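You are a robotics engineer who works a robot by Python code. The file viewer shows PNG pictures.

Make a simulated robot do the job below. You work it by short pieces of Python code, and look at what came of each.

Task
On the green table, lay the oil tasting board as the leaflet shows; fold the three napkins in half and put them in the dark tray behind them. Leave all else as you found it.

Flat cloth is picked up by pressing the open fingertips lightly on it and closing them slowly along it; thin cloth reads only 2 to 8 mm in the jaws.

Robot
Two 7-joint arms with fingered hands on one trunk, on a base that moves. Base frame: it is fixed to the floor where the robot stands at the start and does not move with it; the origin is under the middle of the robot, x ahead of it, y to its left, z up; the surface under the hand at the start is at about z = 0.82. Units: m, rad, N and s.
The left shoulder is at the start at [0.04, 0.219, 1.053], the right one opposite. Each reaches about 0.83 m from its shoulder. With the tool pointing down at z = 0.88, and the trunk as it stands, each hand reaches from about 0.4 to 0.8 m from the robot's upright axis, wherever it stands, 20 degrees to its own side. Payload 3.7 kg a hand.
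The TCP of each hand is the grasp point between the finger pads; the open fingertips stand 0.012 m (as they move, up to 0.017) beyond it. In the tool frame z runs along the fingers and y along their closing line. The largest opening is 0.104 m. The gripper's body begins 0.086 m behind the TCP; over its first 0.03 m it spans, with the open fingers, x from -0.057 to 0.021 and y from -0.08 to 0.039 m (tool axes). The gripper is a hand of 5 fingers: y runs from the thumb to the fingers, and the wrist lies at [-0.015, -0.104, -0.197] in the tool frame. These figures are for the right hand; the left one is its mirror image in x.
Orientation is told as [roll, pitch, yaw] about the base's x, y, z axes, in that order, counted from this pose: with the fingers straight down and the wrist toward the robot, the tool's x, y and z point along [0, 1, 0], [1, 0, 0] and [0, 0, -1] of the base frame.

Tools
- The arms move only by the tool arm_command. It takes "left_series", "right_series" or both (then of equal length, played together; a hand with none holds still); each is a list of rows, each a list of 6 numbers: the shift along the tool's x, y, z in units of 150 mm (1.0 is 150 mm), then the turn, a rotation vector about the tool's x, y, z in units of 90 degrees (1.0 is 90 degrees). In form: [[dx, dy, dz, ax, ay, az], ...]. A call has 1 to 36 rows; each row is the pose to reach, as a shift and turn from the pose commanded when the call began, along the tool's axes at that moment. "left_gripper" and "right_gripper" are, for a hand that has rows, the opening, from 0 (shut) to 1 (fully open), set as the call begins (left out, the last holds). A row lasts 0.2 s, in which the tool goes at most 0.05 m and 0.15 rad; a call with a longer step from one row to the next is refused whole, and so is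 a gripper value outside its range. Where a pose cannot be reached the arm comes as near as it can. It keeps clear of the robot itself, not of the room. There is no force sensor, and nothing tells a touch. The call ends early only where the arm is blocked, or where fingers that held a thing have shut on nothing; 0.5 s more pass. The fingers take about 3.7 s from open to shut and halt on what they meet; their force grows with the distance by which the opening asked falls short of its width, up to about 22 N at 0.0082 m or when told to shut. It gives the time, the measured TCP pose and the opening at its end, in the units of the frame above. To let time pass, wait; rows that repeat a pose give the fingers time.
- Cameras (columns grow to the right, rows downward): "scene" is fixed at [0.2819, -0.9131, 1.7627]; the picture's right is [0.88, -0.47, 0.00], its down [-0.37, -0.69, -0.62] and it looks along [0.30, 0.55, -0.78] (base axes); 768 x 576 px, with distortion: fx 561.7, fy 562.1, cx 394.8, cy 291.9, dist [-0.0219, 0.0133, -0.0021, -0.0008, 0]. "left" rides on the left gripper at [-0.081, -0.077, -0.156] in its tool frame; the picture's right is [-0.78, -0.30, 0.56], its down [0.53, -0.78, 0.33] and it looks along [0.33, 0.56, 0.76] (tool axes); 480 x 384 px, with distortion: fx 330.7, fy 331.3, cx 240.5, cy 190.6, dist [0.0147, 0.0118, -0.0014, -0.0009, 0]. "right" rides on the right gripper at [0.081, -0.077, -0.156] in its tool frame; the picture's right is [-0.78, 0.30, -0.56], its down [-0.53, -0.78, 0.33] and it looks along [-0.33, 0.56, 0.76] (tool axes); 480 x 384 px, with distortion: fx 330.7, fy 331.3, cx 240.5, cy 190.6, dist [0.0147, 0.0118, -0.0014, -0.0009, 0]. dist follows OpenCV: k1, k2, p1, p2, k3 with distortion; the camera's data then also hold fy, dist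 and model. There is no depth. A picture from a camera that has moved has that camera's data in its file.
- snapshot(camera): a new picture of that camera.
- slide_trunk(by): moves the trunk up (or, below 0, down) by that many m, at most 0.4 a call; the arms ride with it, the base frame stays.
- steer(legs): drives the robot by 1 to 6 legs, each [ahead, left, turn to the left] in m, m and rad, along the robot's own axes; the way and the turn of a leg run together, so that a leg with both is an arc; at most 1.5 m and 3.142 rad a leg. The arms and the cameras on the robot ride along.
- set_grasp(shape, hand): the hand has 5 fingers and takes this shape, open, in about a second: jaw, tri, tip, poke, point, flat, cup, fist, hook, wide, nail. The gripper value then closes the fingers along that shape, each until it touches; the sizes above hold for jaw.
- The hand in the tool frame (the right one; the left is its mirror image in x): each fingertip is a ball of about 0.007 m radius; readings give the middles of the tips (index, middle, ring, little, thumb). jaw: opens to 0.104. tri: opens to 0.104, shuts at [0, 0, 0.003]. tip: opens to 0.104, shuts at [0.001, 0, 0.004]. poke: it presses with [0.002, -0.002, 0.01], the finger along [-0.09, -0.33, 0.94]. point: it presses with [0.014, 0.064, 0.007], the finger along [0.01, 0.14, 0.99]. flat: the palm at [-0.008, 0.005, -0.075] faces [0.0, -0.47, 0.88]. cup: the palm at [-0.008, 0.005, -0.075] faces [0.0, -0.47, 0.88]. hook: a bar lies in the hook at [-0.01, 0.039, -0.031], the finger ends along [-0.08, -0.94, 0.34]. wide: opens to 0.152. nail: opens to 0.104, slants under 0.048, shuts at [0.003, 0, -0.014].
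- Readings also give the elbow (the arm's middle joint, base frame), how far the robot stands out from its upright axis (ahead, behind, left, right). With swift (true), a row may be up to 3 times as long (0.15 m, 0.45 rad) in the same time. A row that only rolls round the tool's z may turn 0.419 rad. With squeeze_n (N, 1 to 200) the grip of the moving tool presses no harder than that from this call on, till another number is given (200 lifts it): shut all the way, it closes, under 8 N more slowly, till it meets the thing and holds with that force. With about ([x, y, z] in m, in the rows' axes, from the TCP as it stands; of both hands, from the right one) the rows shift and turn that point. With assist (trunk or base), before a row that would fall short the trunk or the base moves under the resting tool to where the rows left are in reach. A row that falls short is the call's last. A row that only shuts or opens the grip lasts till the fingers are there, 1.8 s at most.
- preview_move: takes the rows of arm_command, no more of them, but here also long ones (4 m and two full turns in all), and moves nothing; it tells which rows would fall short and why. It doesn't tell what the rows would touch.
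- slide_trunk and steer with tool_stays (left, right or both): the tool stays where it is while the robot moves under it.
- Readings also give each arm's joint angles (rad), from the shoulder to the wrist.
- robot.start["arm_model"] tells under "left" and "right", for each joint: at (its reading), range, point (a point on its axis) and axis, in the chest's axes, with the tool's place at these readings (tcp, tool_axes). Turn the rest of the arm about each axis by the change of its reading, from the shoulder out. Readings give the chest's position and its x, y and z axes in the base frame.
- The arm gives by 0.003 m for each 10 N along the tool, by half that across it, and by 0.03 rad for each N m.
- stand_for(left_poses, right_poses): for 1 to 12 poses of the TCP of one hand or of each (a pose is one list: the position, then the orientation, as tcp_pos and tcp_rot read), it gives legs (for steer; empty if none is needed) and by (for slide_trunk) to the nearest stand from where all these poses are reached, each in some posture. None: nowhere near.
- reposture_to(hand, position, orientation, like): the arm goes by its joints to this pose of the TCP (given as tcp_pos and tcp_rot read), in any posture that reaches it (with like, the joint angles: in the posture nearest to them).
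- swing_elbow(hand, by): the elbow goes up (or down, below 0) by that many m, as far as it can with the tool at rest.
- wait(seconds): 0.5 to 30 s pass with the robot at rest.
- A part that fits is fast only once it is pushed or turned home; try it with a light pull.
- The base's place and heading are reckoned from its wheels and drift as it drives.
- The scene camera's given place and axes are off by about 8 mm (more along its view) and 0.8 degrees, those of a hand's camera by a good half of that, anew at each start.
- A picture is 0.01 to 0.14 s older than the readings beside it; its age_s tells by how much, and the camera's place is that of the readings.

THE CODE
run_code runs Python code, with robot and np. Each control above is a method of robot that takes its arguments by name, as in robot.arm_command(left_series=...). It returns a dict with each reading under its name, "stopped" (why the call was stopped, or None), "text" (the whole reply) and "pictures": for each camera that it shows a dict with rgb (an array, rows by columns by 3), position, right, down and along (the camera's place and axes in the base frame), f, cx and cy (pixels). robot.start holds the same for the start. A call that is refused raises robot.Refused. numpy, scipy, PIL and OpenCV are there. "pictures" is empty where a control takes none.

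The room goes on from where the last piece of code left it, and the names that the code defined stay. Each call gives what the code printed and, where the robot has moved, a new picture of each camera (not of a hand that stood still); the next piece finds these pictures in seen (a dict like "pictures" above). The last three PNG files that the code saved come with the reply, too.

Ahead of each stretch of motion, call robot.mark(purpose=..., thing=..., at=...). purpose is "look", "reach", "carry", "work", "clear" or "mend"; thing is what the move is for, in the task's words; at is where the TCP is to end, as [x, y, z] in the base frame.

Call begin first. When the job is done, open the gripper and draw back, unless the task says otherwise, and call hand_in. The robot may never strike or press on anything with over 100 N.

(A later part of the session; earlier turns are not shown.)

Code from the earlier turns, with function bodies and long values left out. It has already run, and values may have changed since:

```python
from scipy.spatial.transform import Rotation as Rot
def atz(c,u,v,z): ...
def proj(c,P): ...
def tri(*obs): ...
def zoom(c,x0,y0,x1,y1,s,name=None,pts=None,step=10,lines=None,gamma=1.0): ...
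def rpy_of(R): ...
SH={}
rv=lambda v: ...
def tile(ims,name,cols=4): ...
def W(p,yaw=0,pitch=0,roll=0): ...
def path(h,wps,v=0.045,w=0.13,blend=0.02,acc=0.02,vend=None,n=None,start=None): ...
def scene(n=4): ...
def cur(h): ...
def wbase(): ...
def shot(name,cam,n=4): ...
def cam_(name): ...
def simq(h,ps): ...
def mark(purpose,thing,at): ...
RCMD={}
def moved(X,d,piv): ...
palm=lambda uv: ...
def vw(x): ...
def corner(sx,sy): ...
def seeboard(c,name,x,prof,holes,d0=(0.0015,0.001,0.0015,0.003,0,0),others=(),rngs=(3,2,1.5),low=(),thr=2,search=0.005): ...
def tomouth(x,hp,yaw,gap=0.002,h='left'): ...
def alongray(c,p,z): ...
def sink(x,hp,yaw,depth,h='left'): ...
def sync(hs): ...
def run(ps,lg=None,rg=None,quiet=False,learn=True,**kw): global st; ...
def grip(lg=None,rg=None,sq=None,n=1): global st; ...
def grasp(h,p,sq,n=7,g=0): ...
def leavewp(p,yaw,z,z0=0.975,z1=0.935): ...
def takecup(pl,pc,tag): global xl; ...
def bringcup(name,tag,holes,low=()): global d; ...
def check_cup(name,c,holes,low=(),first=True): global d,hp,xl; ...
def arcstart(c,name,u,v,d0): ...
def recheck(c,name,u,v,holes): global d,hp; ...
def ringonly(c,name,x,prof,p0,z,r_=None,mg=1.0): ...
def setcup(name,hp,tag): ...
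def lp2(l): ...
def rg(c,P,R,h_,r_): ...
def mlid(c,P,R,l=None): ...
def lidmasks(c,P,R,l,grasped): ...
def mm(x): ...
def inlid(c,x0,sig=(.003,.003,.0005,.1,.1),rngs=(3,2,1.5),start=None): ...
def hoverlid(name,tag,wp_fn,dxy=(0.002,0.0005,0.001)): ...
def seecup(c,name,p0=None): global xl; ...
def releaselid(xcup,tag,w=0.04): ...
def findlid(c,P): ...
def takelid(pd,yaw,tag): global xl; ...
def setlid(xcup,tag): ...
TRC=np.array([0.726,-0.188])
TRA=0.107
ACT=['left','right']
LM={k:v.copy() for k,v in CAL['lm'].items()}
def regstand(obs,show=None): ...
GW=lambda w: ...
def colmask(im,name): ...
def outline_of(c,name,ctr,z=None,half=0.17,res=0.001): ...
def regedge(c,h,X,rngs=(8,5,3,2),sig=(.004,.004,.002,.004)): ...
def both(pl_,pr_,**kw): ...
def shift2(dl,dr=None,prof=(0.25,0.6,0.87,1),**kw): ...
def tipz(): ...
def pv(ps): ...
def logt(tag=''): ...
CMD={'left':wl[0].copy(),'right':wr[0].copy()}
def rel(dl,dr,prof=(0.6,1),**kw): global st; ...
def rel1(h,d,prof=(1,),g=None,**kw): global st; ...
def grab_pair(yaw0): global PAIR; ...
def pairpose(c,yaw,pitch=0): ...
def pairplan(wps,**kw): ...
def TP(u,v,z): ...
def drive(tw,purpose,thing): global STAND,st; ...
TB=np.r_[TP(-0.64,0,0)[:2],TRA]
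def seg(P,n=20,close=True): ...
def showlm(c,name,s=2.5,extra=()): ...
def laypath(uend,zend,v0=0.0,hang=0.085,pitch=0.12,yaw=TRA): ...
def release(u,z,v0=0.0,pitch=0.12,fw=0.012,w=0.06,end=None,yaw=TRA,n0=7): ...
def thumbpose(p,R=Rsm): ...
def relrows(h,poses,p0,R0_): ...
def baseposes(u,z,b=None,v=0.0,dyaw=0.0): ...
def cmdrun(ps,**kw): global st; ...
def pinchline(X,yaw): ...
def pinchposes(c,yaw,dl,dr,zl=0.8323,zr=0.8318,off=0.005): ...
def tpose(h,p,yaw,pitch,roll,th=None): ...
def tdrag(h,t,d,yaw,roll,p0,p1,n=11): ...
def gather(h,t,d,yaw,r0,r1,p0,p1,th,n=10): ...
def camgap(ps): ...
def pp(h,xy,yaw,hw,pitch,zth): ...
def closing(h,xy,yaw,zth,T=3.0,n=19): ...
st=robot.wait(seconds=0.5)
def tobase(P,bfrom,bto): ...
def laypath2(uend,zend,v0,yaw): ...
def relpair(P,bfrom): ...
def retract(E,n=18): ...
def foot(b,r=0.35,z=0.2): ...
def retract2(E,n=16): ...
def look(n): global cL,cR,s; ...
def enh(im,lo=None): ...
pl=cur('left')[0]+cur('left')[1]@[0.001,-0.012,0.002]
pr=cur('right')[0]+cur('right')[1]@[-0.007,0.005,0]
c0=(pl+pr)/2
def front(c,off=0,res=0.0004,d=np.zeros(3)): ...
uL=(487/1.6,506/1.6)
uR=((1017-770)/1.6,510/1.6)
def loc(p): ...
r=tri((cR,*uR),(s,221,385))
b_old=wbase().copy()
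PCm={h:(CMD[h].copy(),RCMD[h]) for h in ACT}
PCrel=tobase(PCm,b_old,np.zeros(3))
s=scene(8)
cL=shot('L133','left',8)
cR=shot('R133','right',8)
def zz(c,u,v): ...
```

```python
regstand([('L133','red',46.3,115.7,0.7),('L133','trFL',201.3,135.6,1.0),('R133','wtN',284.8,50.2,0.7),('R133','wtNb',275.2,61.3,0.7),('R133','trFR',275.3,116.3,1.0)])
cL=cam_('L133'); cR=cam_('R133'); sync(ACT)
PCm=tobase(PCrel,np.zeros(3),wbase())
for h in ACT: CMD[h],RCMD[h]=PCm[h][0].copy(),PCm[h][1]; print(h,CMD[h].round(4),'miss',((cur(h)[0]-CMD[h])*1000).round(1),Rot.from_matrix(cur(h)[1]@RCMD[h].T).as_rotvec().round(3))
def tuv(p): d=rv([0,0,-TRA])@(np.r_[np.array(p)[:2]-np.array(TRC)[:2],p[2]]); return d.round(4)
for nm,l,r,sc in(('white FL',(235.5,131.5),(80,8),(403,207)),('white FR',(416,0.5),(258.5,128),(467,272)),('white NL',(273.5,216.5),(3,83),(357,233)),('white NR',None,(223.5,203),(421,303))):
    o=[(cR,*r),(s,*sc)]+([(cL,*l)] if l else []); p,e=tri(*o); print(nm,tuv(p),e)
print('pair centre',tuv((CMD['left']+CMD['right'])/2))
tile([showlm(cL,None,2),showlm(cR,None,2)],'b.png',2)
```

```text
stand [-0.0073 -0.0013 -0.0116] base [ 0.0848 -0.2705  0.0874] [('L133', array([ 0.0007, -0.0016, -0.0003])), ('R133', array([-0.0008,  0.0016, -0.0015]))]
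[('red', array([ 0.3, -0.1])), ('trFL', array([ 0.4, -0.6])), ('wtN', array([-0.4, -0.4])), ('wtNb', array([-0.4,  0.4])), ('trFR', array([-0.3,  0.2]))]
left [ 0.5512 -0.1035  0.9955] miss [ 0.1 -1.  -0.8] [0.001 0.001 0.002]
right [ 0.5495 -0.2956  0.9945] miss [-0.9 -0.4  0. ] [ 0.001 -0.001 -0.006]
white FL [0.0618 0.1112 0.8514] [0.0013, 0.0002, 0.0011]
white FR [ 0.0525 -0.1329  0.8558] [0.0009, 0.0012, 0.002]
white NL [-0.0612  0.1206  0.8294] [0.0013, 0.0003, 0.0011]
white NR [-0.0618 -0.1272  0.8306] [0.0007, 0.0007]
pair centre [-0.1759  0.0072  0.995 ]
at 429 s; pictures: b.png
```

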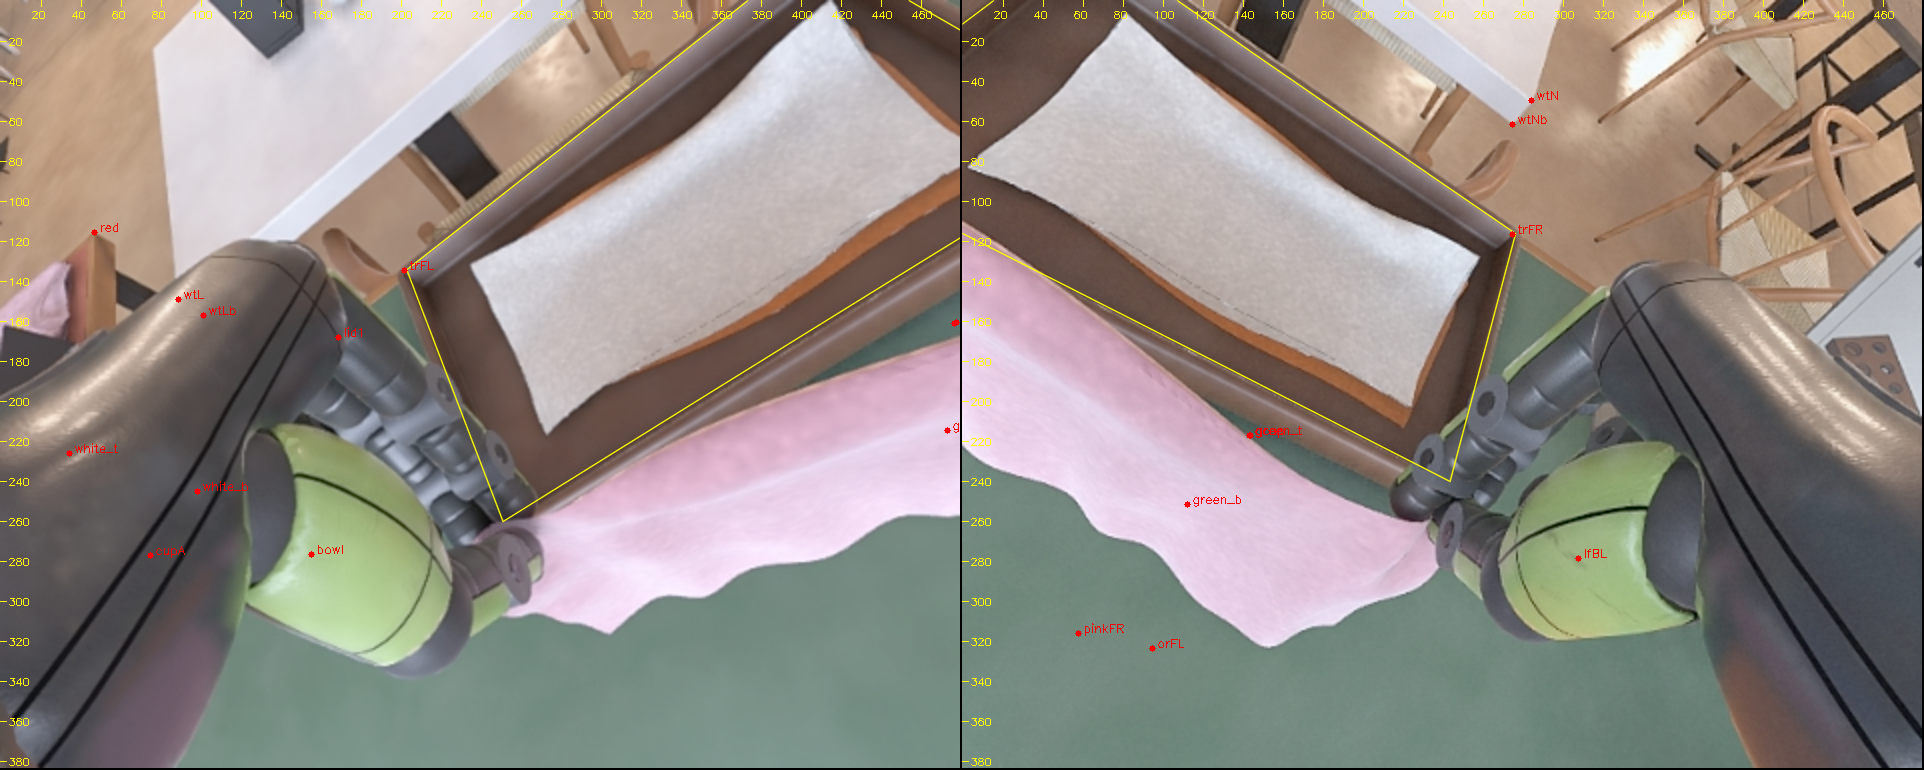

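```python
c=(CMD['left']+CMD['right'])/2; y0=wbase()[2]-0.02
P0={h:((rv([0,0,-y0])@(CMD[h]-c)),rv([0,0,-y0])@RCMD[h]) for h in ACT}; print({h:(P0[h][0].round(4),np.round(rpy_of(P0[h][1]),3)) for h in ACT})
def layplan(yaw,uend=0.058,zend=0.867,v0=-0.012,pe=0.04):
    wps=[(TP(-0.135,v0*0.7,0.959),yaw,0.0),(TP(-0.06,v0,0.947),yaw,0.0),(TP(uend-0.05,v0,zend+0.038),yaw,pe/2),(TP(uend,v0,zend),yaw,pe)]
    cs=path('left',[(q,rv([0,0,y_])@rv([0,p_,0])) for q,y_,p_ in wps],start=(c,rv([0,0,y0])),v=0.024,acc=0.006,blend=0.012)
    out={h:[] for h in ACT}
    for k,(q,Rc) in enumerate(cs):
        sp=0.0015*min(1,(k+1)/5)
        for h,sg in(('left',1),('right',-1)): out[h].append((q+Rc@(P0[h][0]+[0,sg*sp,0]),Rc@P0[h][1]))
    return out
ps=None
for yaw in(0.112,0.10,0.085,0.07):
    q=layplan(yaw); r=robot.preview_move(**{h+'_series':relrows(h,p,CMD[h],RCMD[h]) for h,p in q.items()}); ok='every row is in reach' in r['text']; print(yaw,ok,len(q['left']),camgap(q))
    if ok: ps=q; YL=yaw; break
for h in ACT: simq(h,ps[h])
mark('carry','pink napkin',ps['left'][-1][0])
if cmdrun(ps):
    logt('laid'); cL=shot('L134','left',6); cR=shot('R134','right',6); s=scene(8)
    tile([zoom(cL,0,0,480,384,1.6,step=0,gamma=0.8),zoom(cR,0,0,480,384,1.6,step=0,gamma=0.8)],'b.png',2)
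    zoom(s,300,160,520,360,4,'a.png',step=50)
```

```text
{'left': (array([0.0073, 0.0958, 0.0005]), array([-0.06 , -0.022, -0.007])), 'right': (array([-0.0073, -0.0958, -0.0005]), array([ 0.065, -0.022, -0.017]))}
0.112 True 16 0.05084959922012106
sim left n 16 err 0.0002 min elbow z 1.10 lim 0.41 end [ 1.31  0.21 -1.38  0.74  0.97 -0.92  0.68] [0.4  0.02 1.1 ]
sim right n 16 err 0.0002 min elbow z 1.14 lim 0.41 end [ 1.45  0.18 -1.79  0.78 -1.9   0.8  -2.31] [ 0.46 -0.49  1.14]
  left miss mm [-0.2  0.8 -0.4] [-0.002 -0.     0.003]
  right miss mm [-0.3 -1.6 -0.3] [-0.002 -0.    -0.005]
t 432.9 stopped None base [0.0922, -0.2693, 0.099] chest z 1.1778
  left [ 0.7811 -0.0954  0.8668] [-0.062  0.018  0.108] w 0.0036 q [1.297, 0.22, -1.349, 0.766, 0.934, -0.934, 0.696] el [0.406, 0.032, 1.098]
  right [ 0.7883 -0.2928  0.8665] [0.062 0.018 0.09 ] w 0.0018 q [1.454, 0.195, -1.782, 0.819, -1.929, 0.808, -2.276] el [0.468, -0.4952, 1.1379]
laid left w 0.0036 tcp [ 0.7811 -0.0954  0.8668] y [-0.0044 -0.0043  0.0005 -0.0182] z [ 0.0003  0.0014 -0.0004  0.0011] over table mm [41.5 39.4 40.1 40.7]
laid right w 0.0018 tcp [ 0.7883 -0.2928  0.8665] y [ 0.0003  0.0134  0.0014 -0.0014] z [ 0.0026  0.0033  0.0006 -0.0003] over table mm [39.1 36.9 38.9 41.2]
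at 433 s; pictures: scene, right, left, b.png, a.png
```

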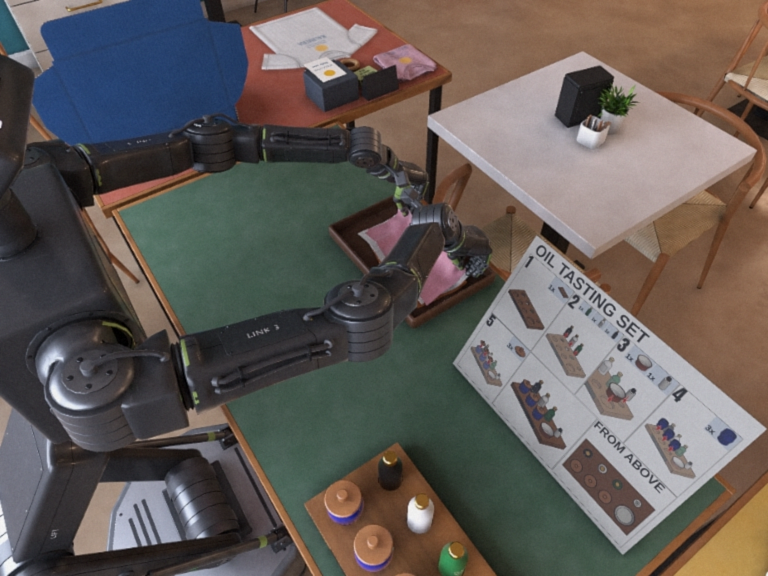

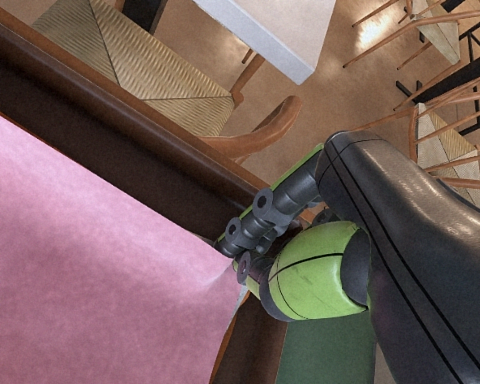

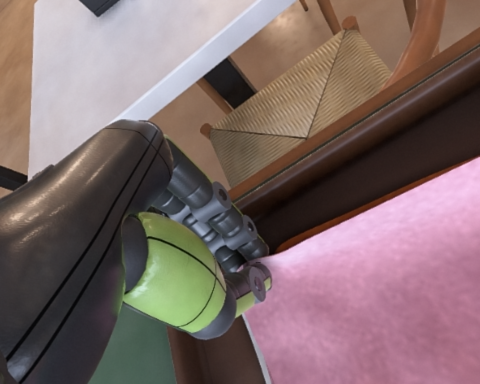

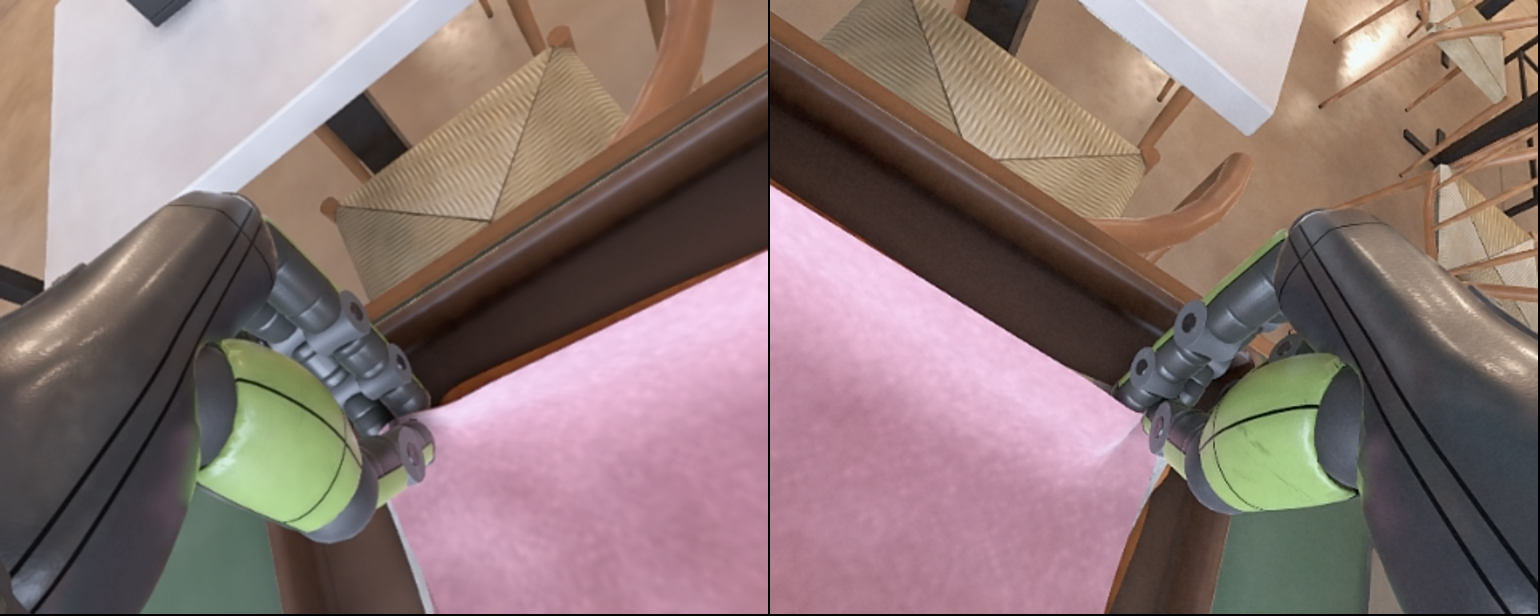

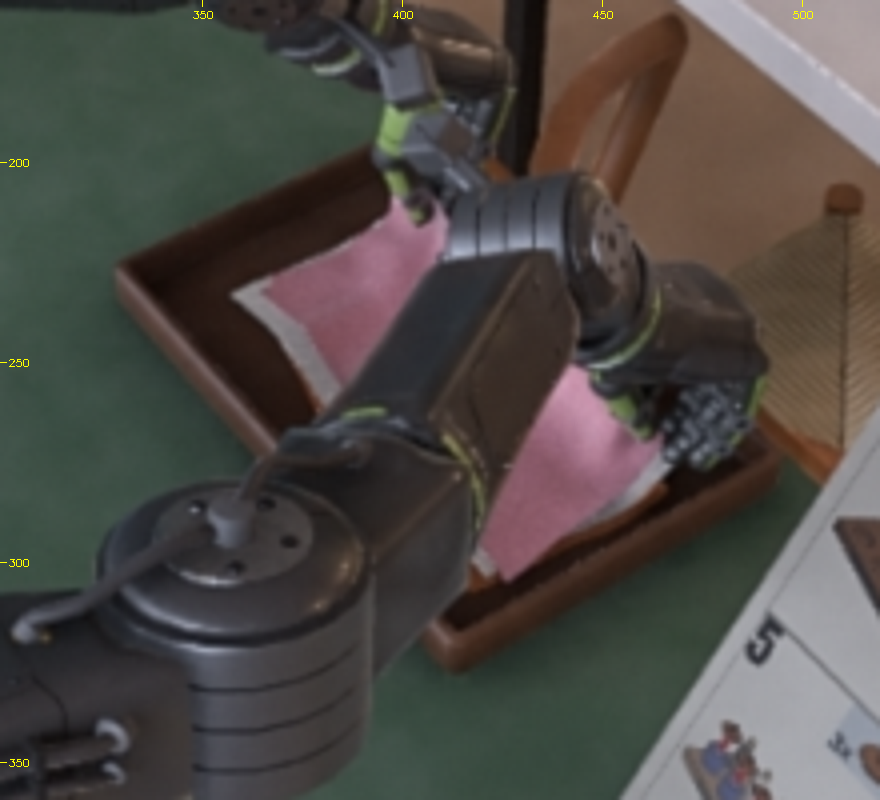

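```python
s=scene(14)
tile([zoom(s,350,195,415,260,11,step=10,gamma=0.75),zoom(s,410,255,475,320,11,step=10,gamma=0.75)],'a.png',2)
for nm,uv,z in(('pink NL',(366,232),0.834),('pink NR',(426,304),0.834)): print(nm,tuv(atz(s,*uv,z)))
for h,o in(('left',[0.001,-0.012,0.002]),('right',[-0.007,0.005,0])): print(h,tuv(cur(h)[0]+cur(h)[1]@o))
```

```text
pink NL [-0.045   0.1072  0.834 ]
pink NR [-0.0574 -0.1376  0.834 ]
left [0.0526 0.087  0.8649]
right [ 0.0556 -0.1179  0.866 ]
at 433 s; pictures: a.png
```

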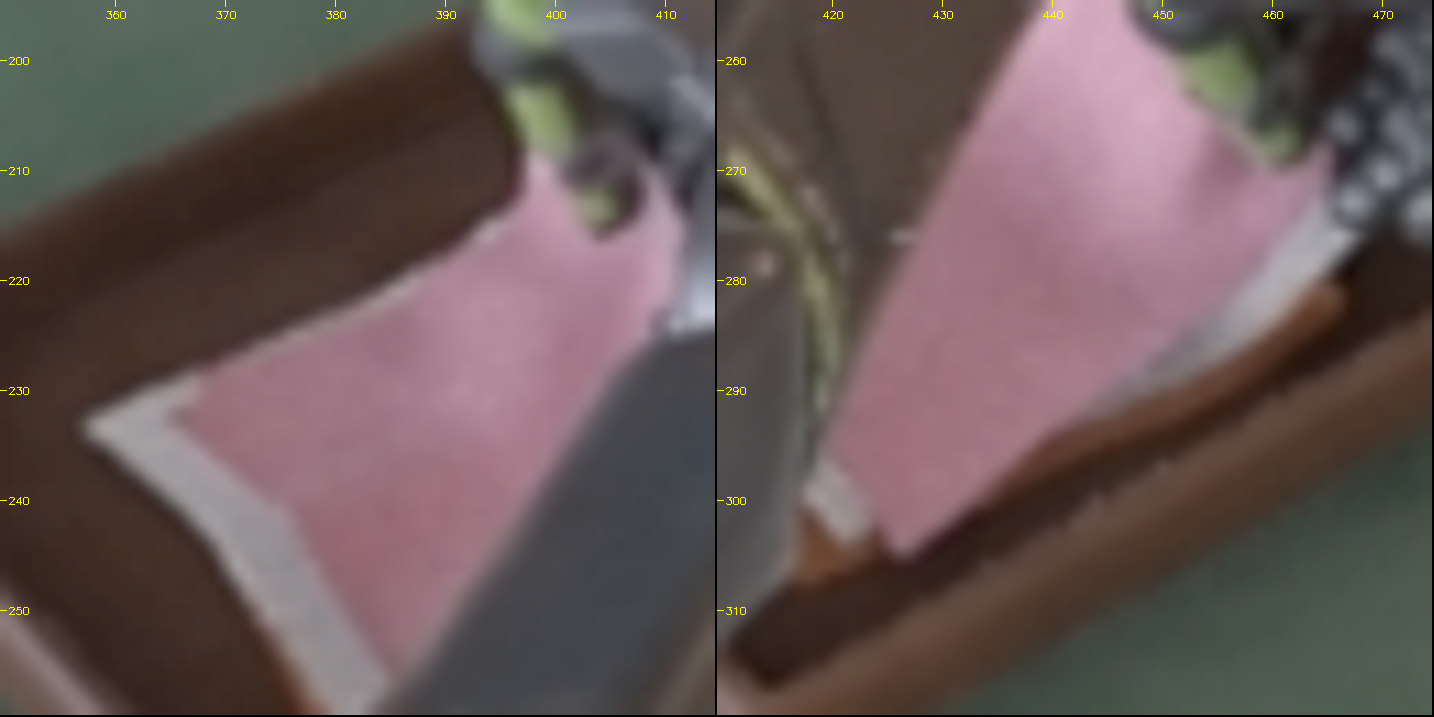

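```python
ps={}; fw=rv([0,0,TRA])@np.array([1.0,0,0])
dz=[0.0,0.0003,0.0010,0.003,0.007,0.014,0.025,0.037,0.048,0.054]
for h,f in(('left',0.003),('right',0.011)):
    ps[h]=[(CMD[h]+fw*f*min(1,(k+0.5)/4.5)+[0,0,z],RCMD[h]) for k,z in enumerate(dz)]
r=robot.preview_move(**{h+'_series':relrows(h,p,CMD[h],RCMD[h]) for h,p in ps.items()}); print(r['text'][:300])
mark('clear','pink napkin',ps['left'][-1][0])
if cmdrun(ps,left_gripper=GW(0.05),right_gripper=GW(0.05),squeeze_n=200):
    logt('rel'); cL=shot('L135','left',6); cR=shot('R135','right',6); s=scene(8)
    tile([zoom(cL,0,0,480,384,1.6,step=0,gamma=0.8),zoom(cR,0,0,480,384,1.6,step=0,gamma=0.8)],'b.png',2)
    zoom(s,300,160,520,360,4,'a.png',step=50)
```

```text
every row is in reach
left fingertips at the last pose, as now bent (base frame): [[0.785, -0.092, 0.92], [0.783, -0.076, 0.919], [0.786, -0.059, 0.919], [0.787, -0.043, 0.93], [0.772, -0.088, 0.92]]
right fingertips at the last pose, as now bent (base frame): [[0.806, -0.274, 0.918], [0.82, -0.292,
  left miss mm [-0.   0.4 -0.8] [-0.002  0.     0.002]
  right miss mm [-0.4 -2.   0.4] [-0.001  0.    -0.004]
t 435.3 stopped None base [0.0922, -0.2693, 0.099] chest z 1.1773
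  left [ 0.7843 -0.0955  0.9204] [-0.062  0.019  0.107] w 0.0486 q [1.391, 0.243, -1.361, 0.815, 0.997, -1.021, 0.691] el [0.4111, 0.0399, 1.1258]
  right [ 0.7991 -0.292   0.9212] [0.064 0.018 0.091] w 0.05 q [1.536, 0.188, -1.738, 0.796, -1.857, 0.89, -2.358] el [0.4709, -0.493, 1.1629]
rel left w 0.0486 tcp [ 0.7843 -0.0955  0.9204] y [ 0.0324  0.0317  0.0331 -0.0332] z [ 0.0041  0.0036 -0.0007  0.003 ] over table mm [90.7 90.2 93.4 92.7]
rel right w 0.05 tcp [ 0.7991 -0.292   0.9212] y [ 0.0329  0.0319  0.0333 -0.0329] z [0.0037 0.0042 0.0008 0.0032] over table mm [91.9 90.3 92.7 93.2]
at 435 s; pictures: scene, right, left, b.png, a.png
```

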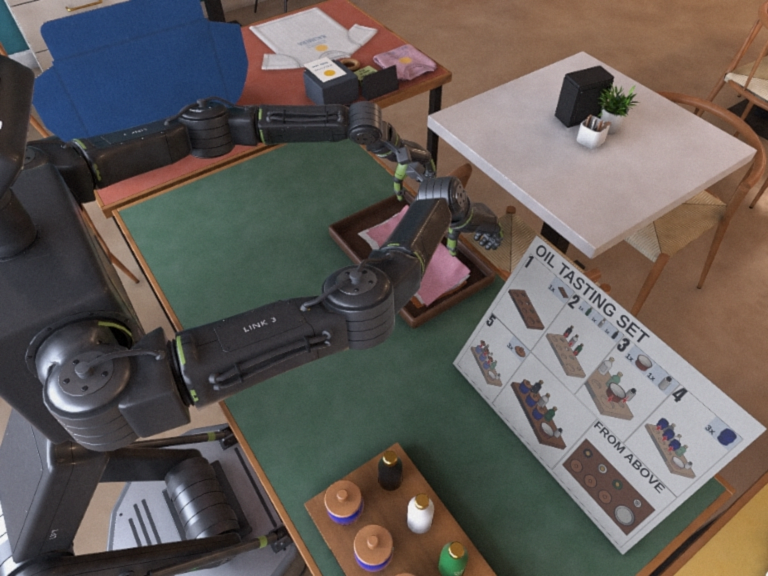

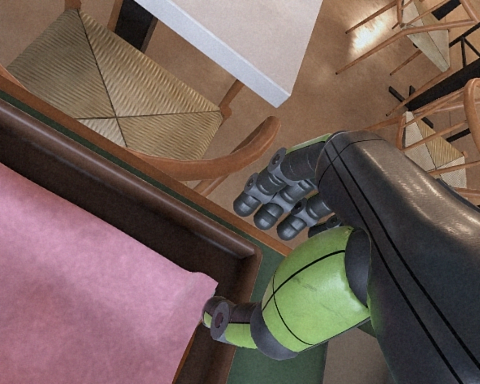

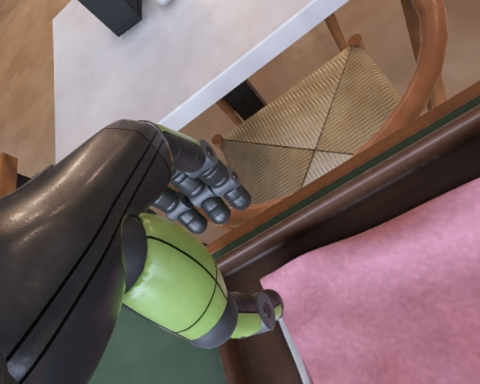

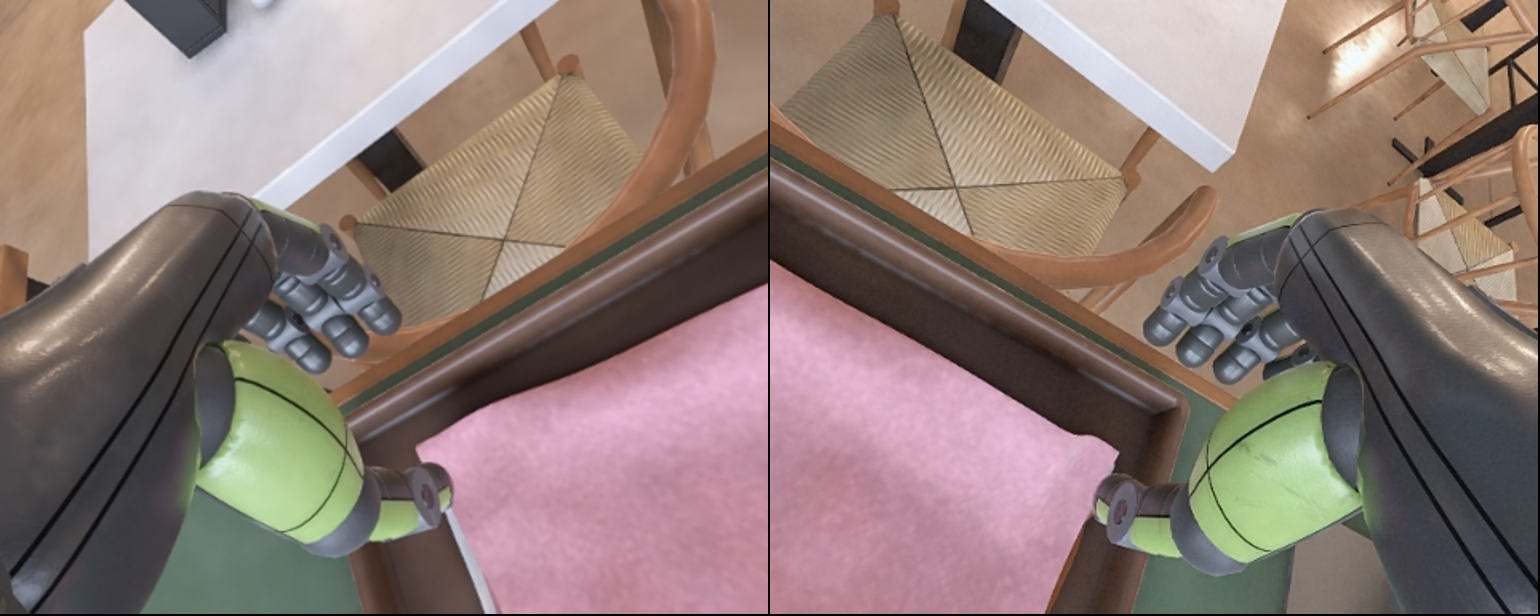

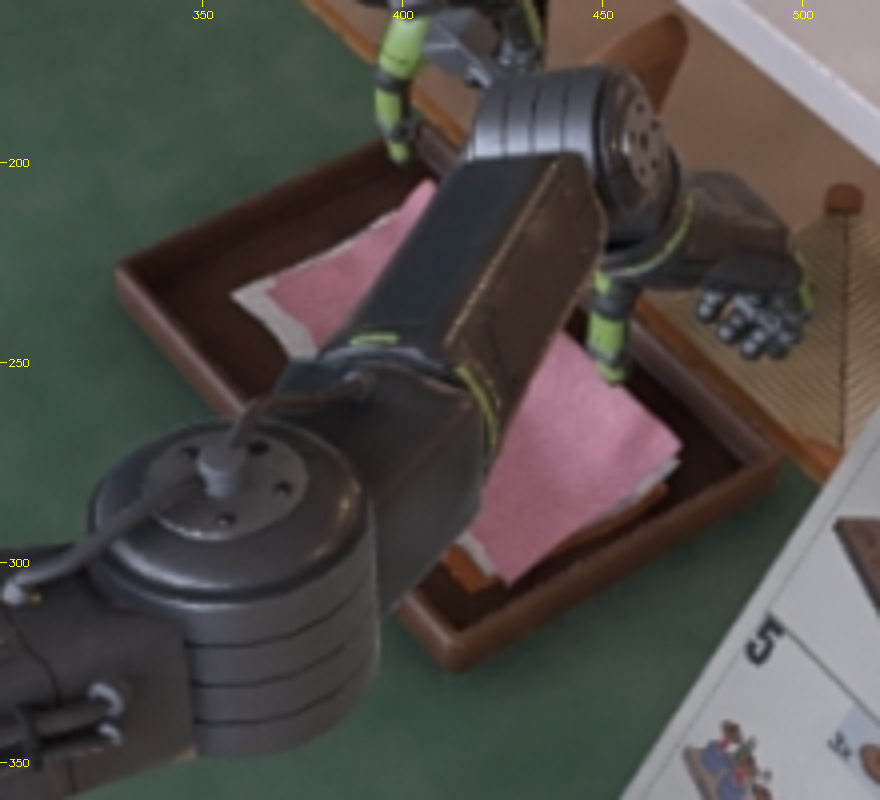

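```python
ps={}
for h,sg in(('left',1),('right',-1)):
    e=W(TP(-0.165,-0.012+sg*0.112,0.975),0.085,-0.02,-sg*0.05)
    ps[h]=path(h,[(CMD[h]*0.7+e[0]*0.3+[0,0,0.015],RCMD[h]),e],start=(CMD[h],RCMD[h]),v=0.035,acc=0.01,blend=0.02,n=11)
print(camgap(ps))
mark('clear','pink napkin',ps['left'][-1][0])
if cmdrun(ps,left_gripper=1.0,right_gripper=1.0):
    cL=shot('L136','left',10); cR=shot('R136','right',10); s=scene(10)
    tile([zoom(cL,170,0,480,260,3,step=20,gamma=0.8),zoom(cR,0,0,310,260,3,step=20,gamma=0.8)],'b.png',2)
    zoom(s,320,180,505,335,5,'a.png',step=10,gamma=0.8)
```

```text
0.05247923077338918
  left miss mm [-0.3 -0.8 -0.4] [-0.001  0.006  0.006]
  right miss mm [-1.6 -1.2  0.4] [ 0.002  0.    -0.009]
t 438.5 stopped None base [0.0922, -0.2693, 0.099] chest z 1.1781
  left [ 0.5509 -0.107   0.9746] [-0.051 -0.014  0.091] w 0.0979 q [1.374, 0.761, -1.368, 2.105, 0.852, -1.485, 1.33] el [0.3271, 0.18, 1.1351]
  right [ 0.5736 -0.3302  0.9754] [ 0.052 -0.02   0.076] w 0.1026 q [1.763, 0.682, -1.824, 2.08, -2.183, 1.269, -1.569] el [0.4251, -0.6431, 1.223]
at 439 s; pictures: scene, right, left, b.png, a.png
```

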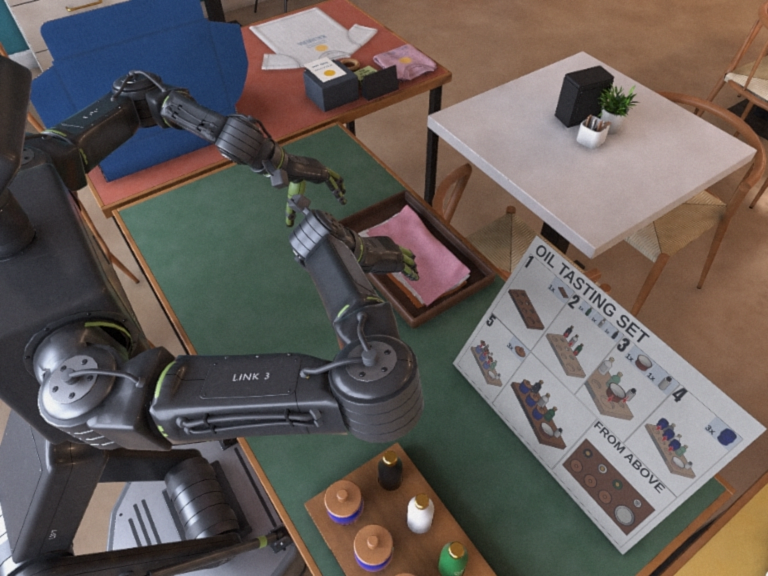

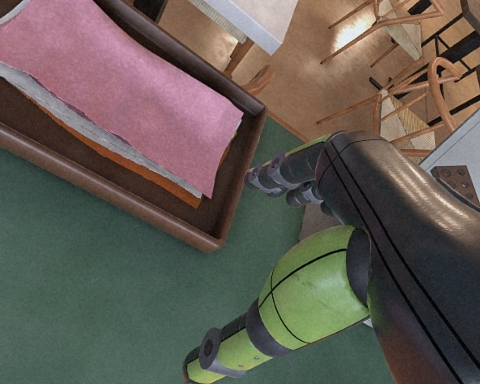

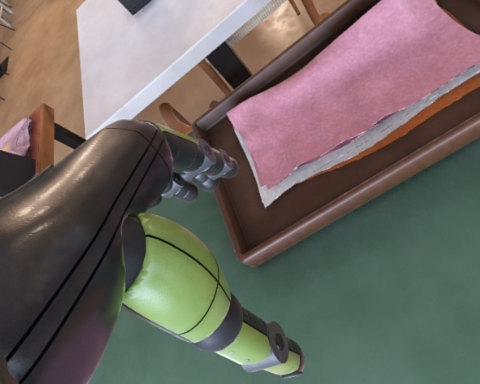

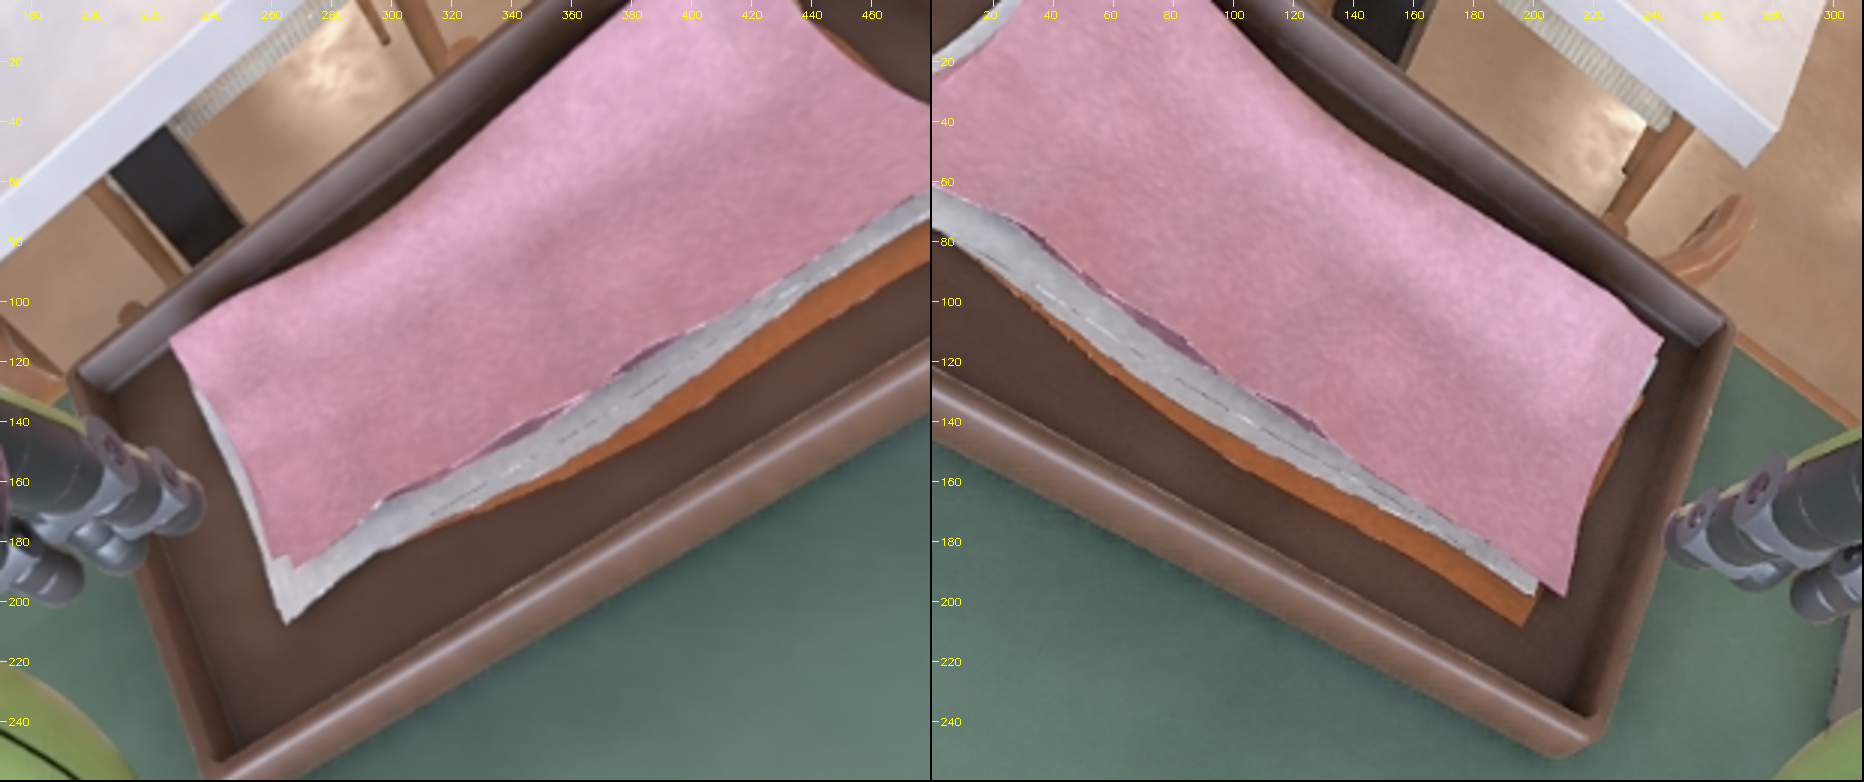

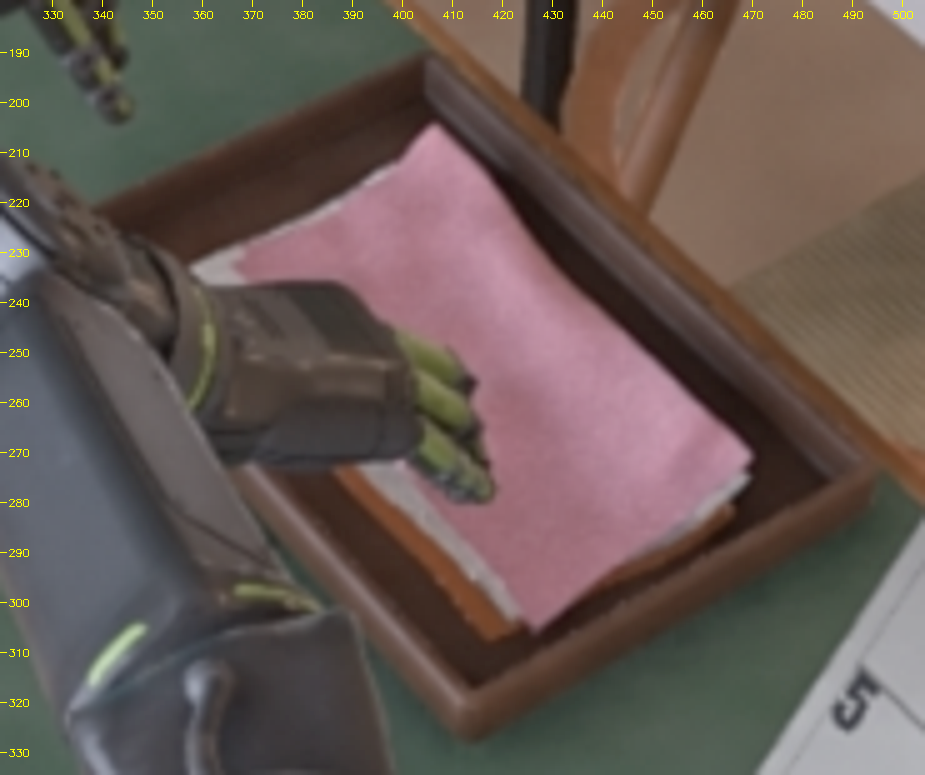

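```python
s=scene(12); a0=robot.start['pictures']['scene']['rgb']
tile([a0,s['rgb']],'a.png',2)
holes=[proj(s,LM[k])[0] for k in('cap_black','cap_white','cap_green','lfBL','lfBR','lfTL','trFL','trFR','boardFL')]
tile([zoom(s,290,430,520,576,3.6,step=0,pts=holes,gamma=0.8),zoom(s,440,230,768,560,2.6,step=0,pts=holes,gamma=0.8)],'b.png',2)
names=[k for k in SH if k[0] in 'LR']
best=[]
for k in names:
    try:
        c_=cam_(k); P_=np.array([LM['h_bowl'],LM['h_holder'],LM['h_c3'],LM['cap_green']])
        if ((P_-c_['position'])@c_['along']>0.05).all():
            uv=proj(c_,P_)
            if ((uv>[5,5])&(uv<[475,379])).all(): best.append(k)
    except Exception as e: pass
print(best[-12:])
tile([zoom(cam_(k),0,0,480,384,1.5,step=0,gamma=0.8) for k in best[-4:]],'c.png',2)
print(st['left_gripper_width'],st['right_gripper_width'])
```

```text
['L36o', 'L45', 'L46', 'L47', 'L49', 'L50', 'L51', 'L53', 'L54', 'L55', 'R60', 'R131']
0.0979 0.1026
at 439 s; pictures: a.png, b.png, c.png
```

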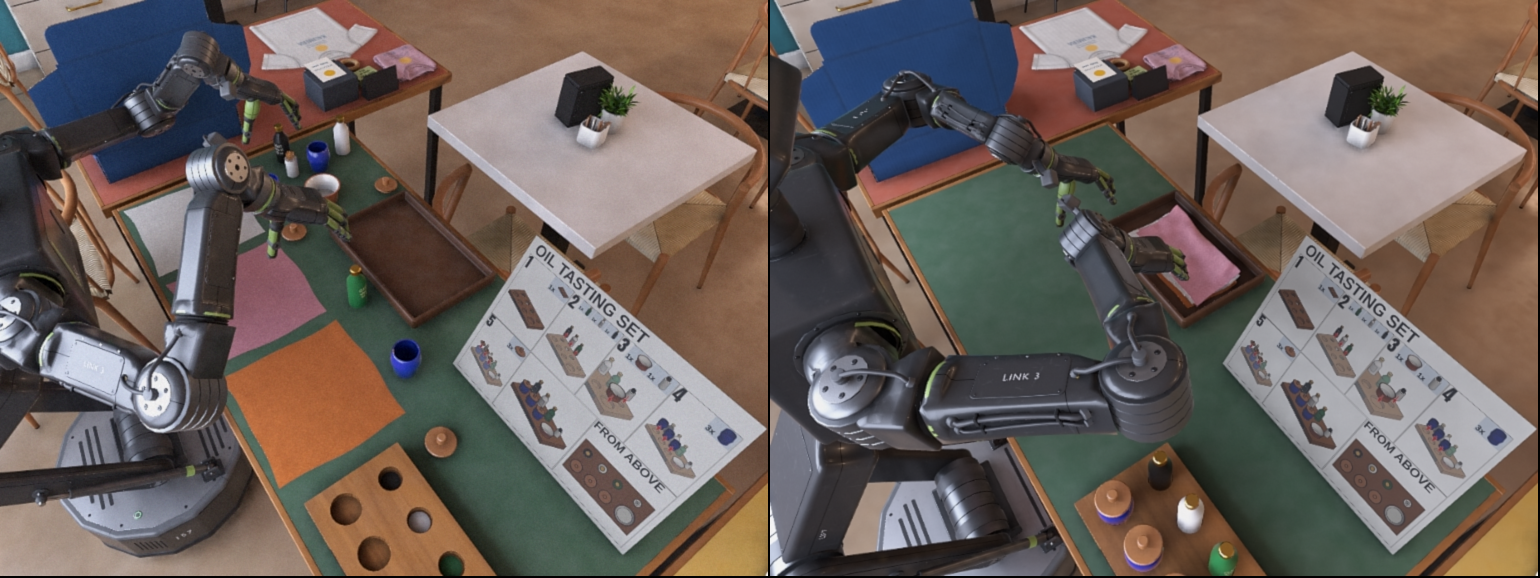

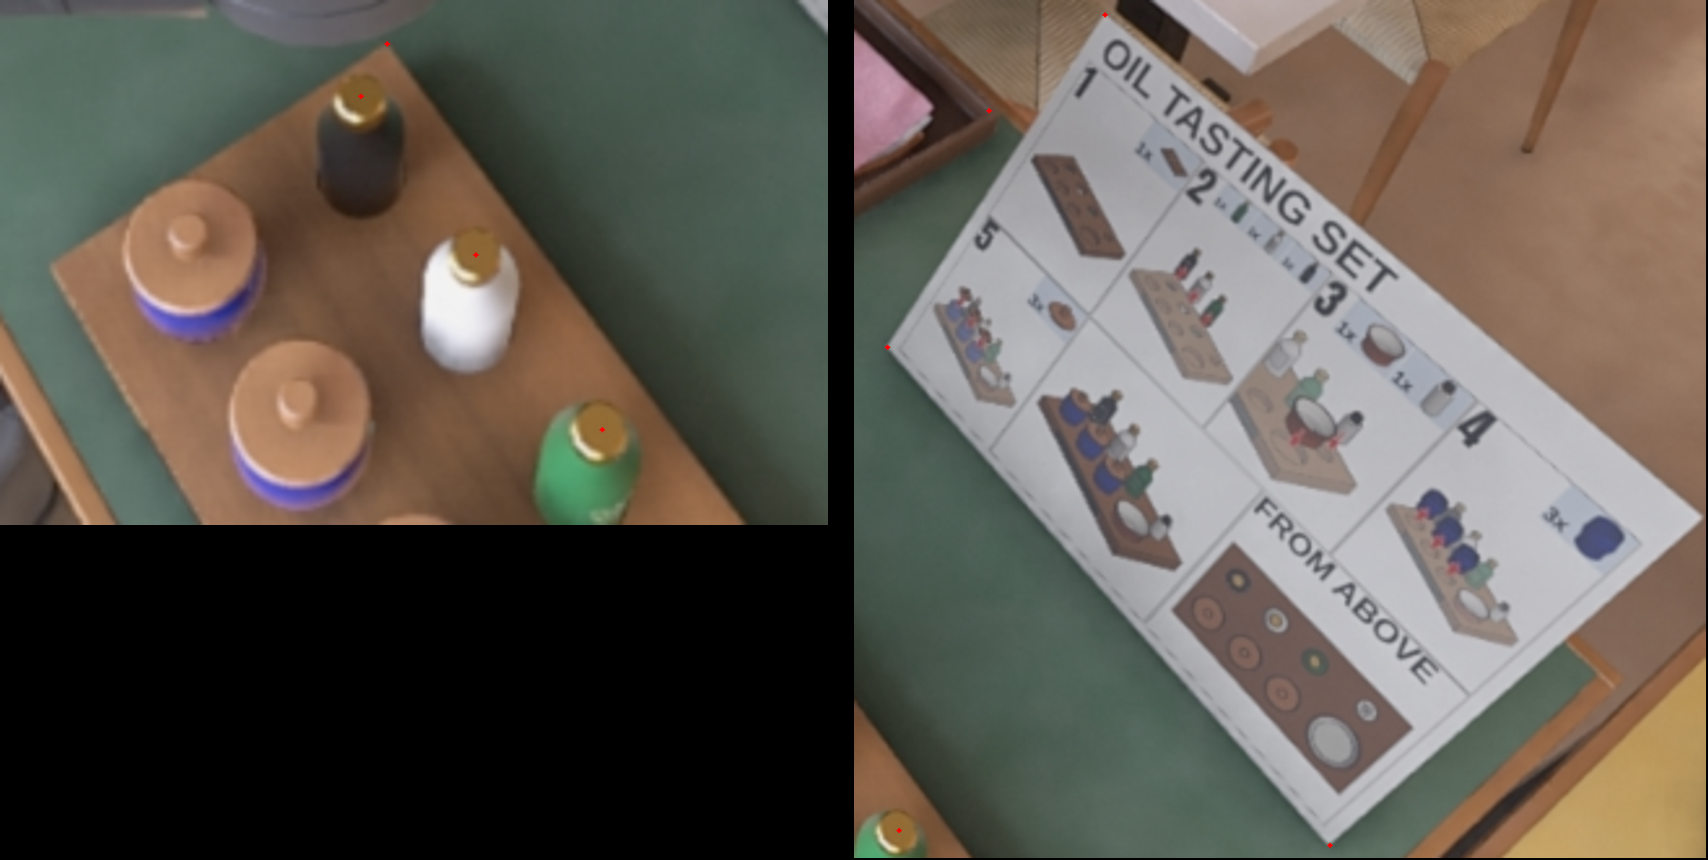

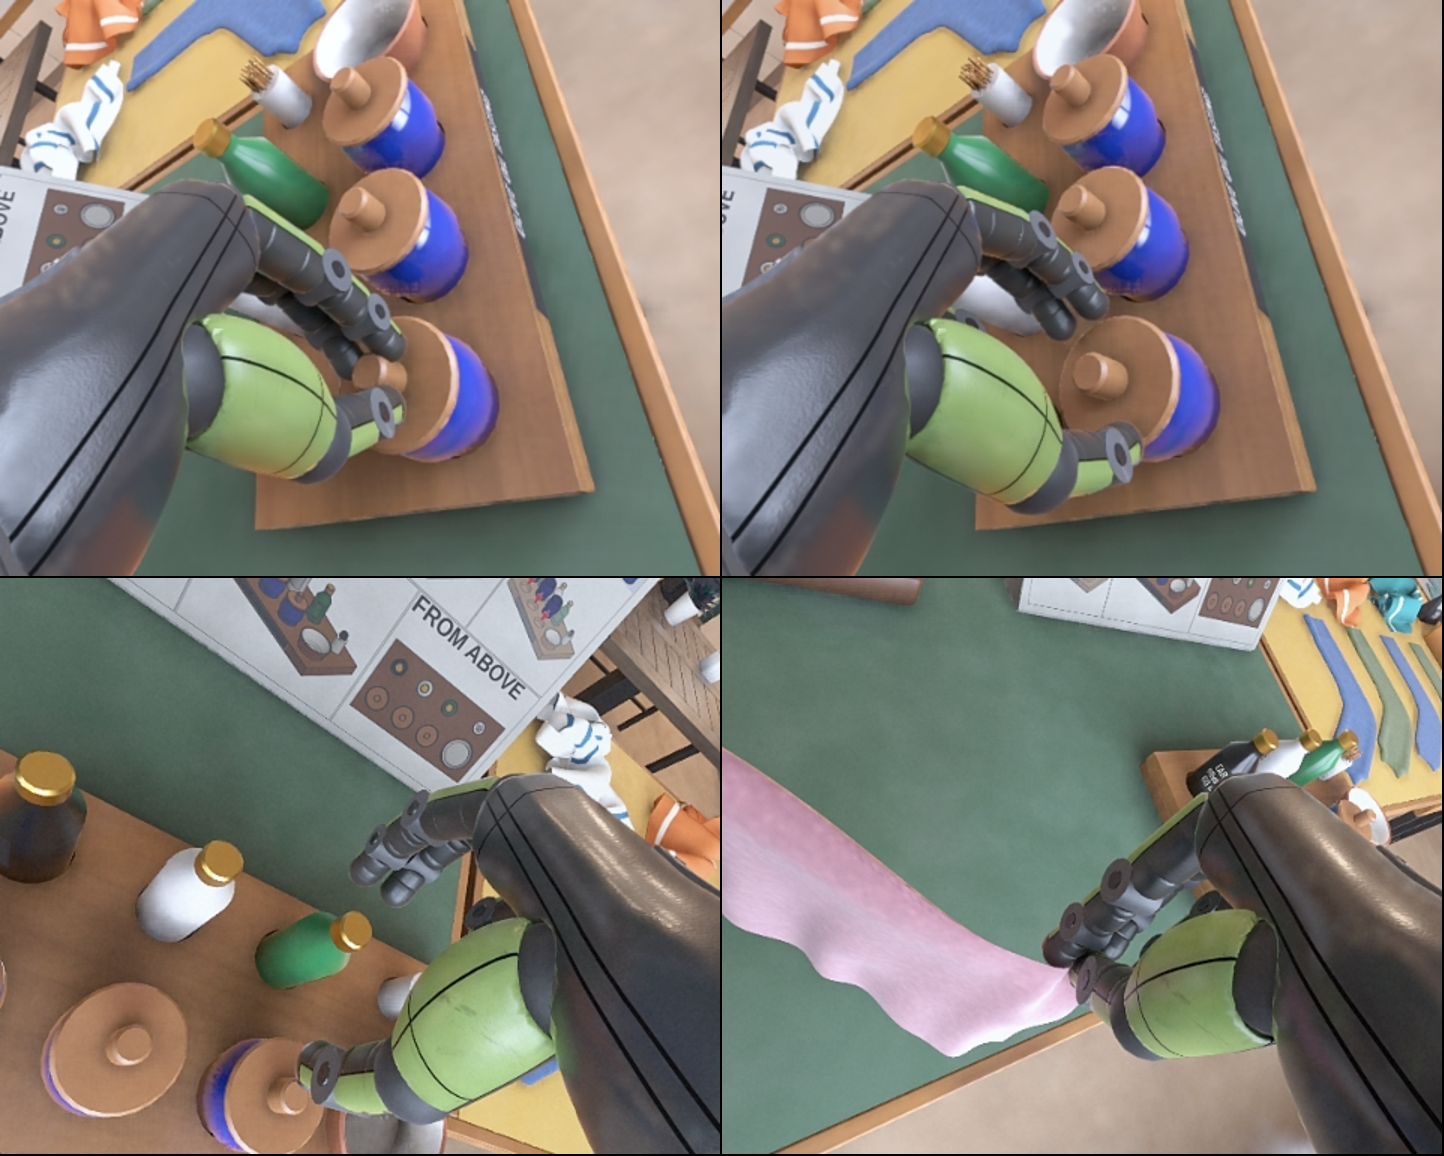

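Request:
hand_in()

```text
Handed in.
```

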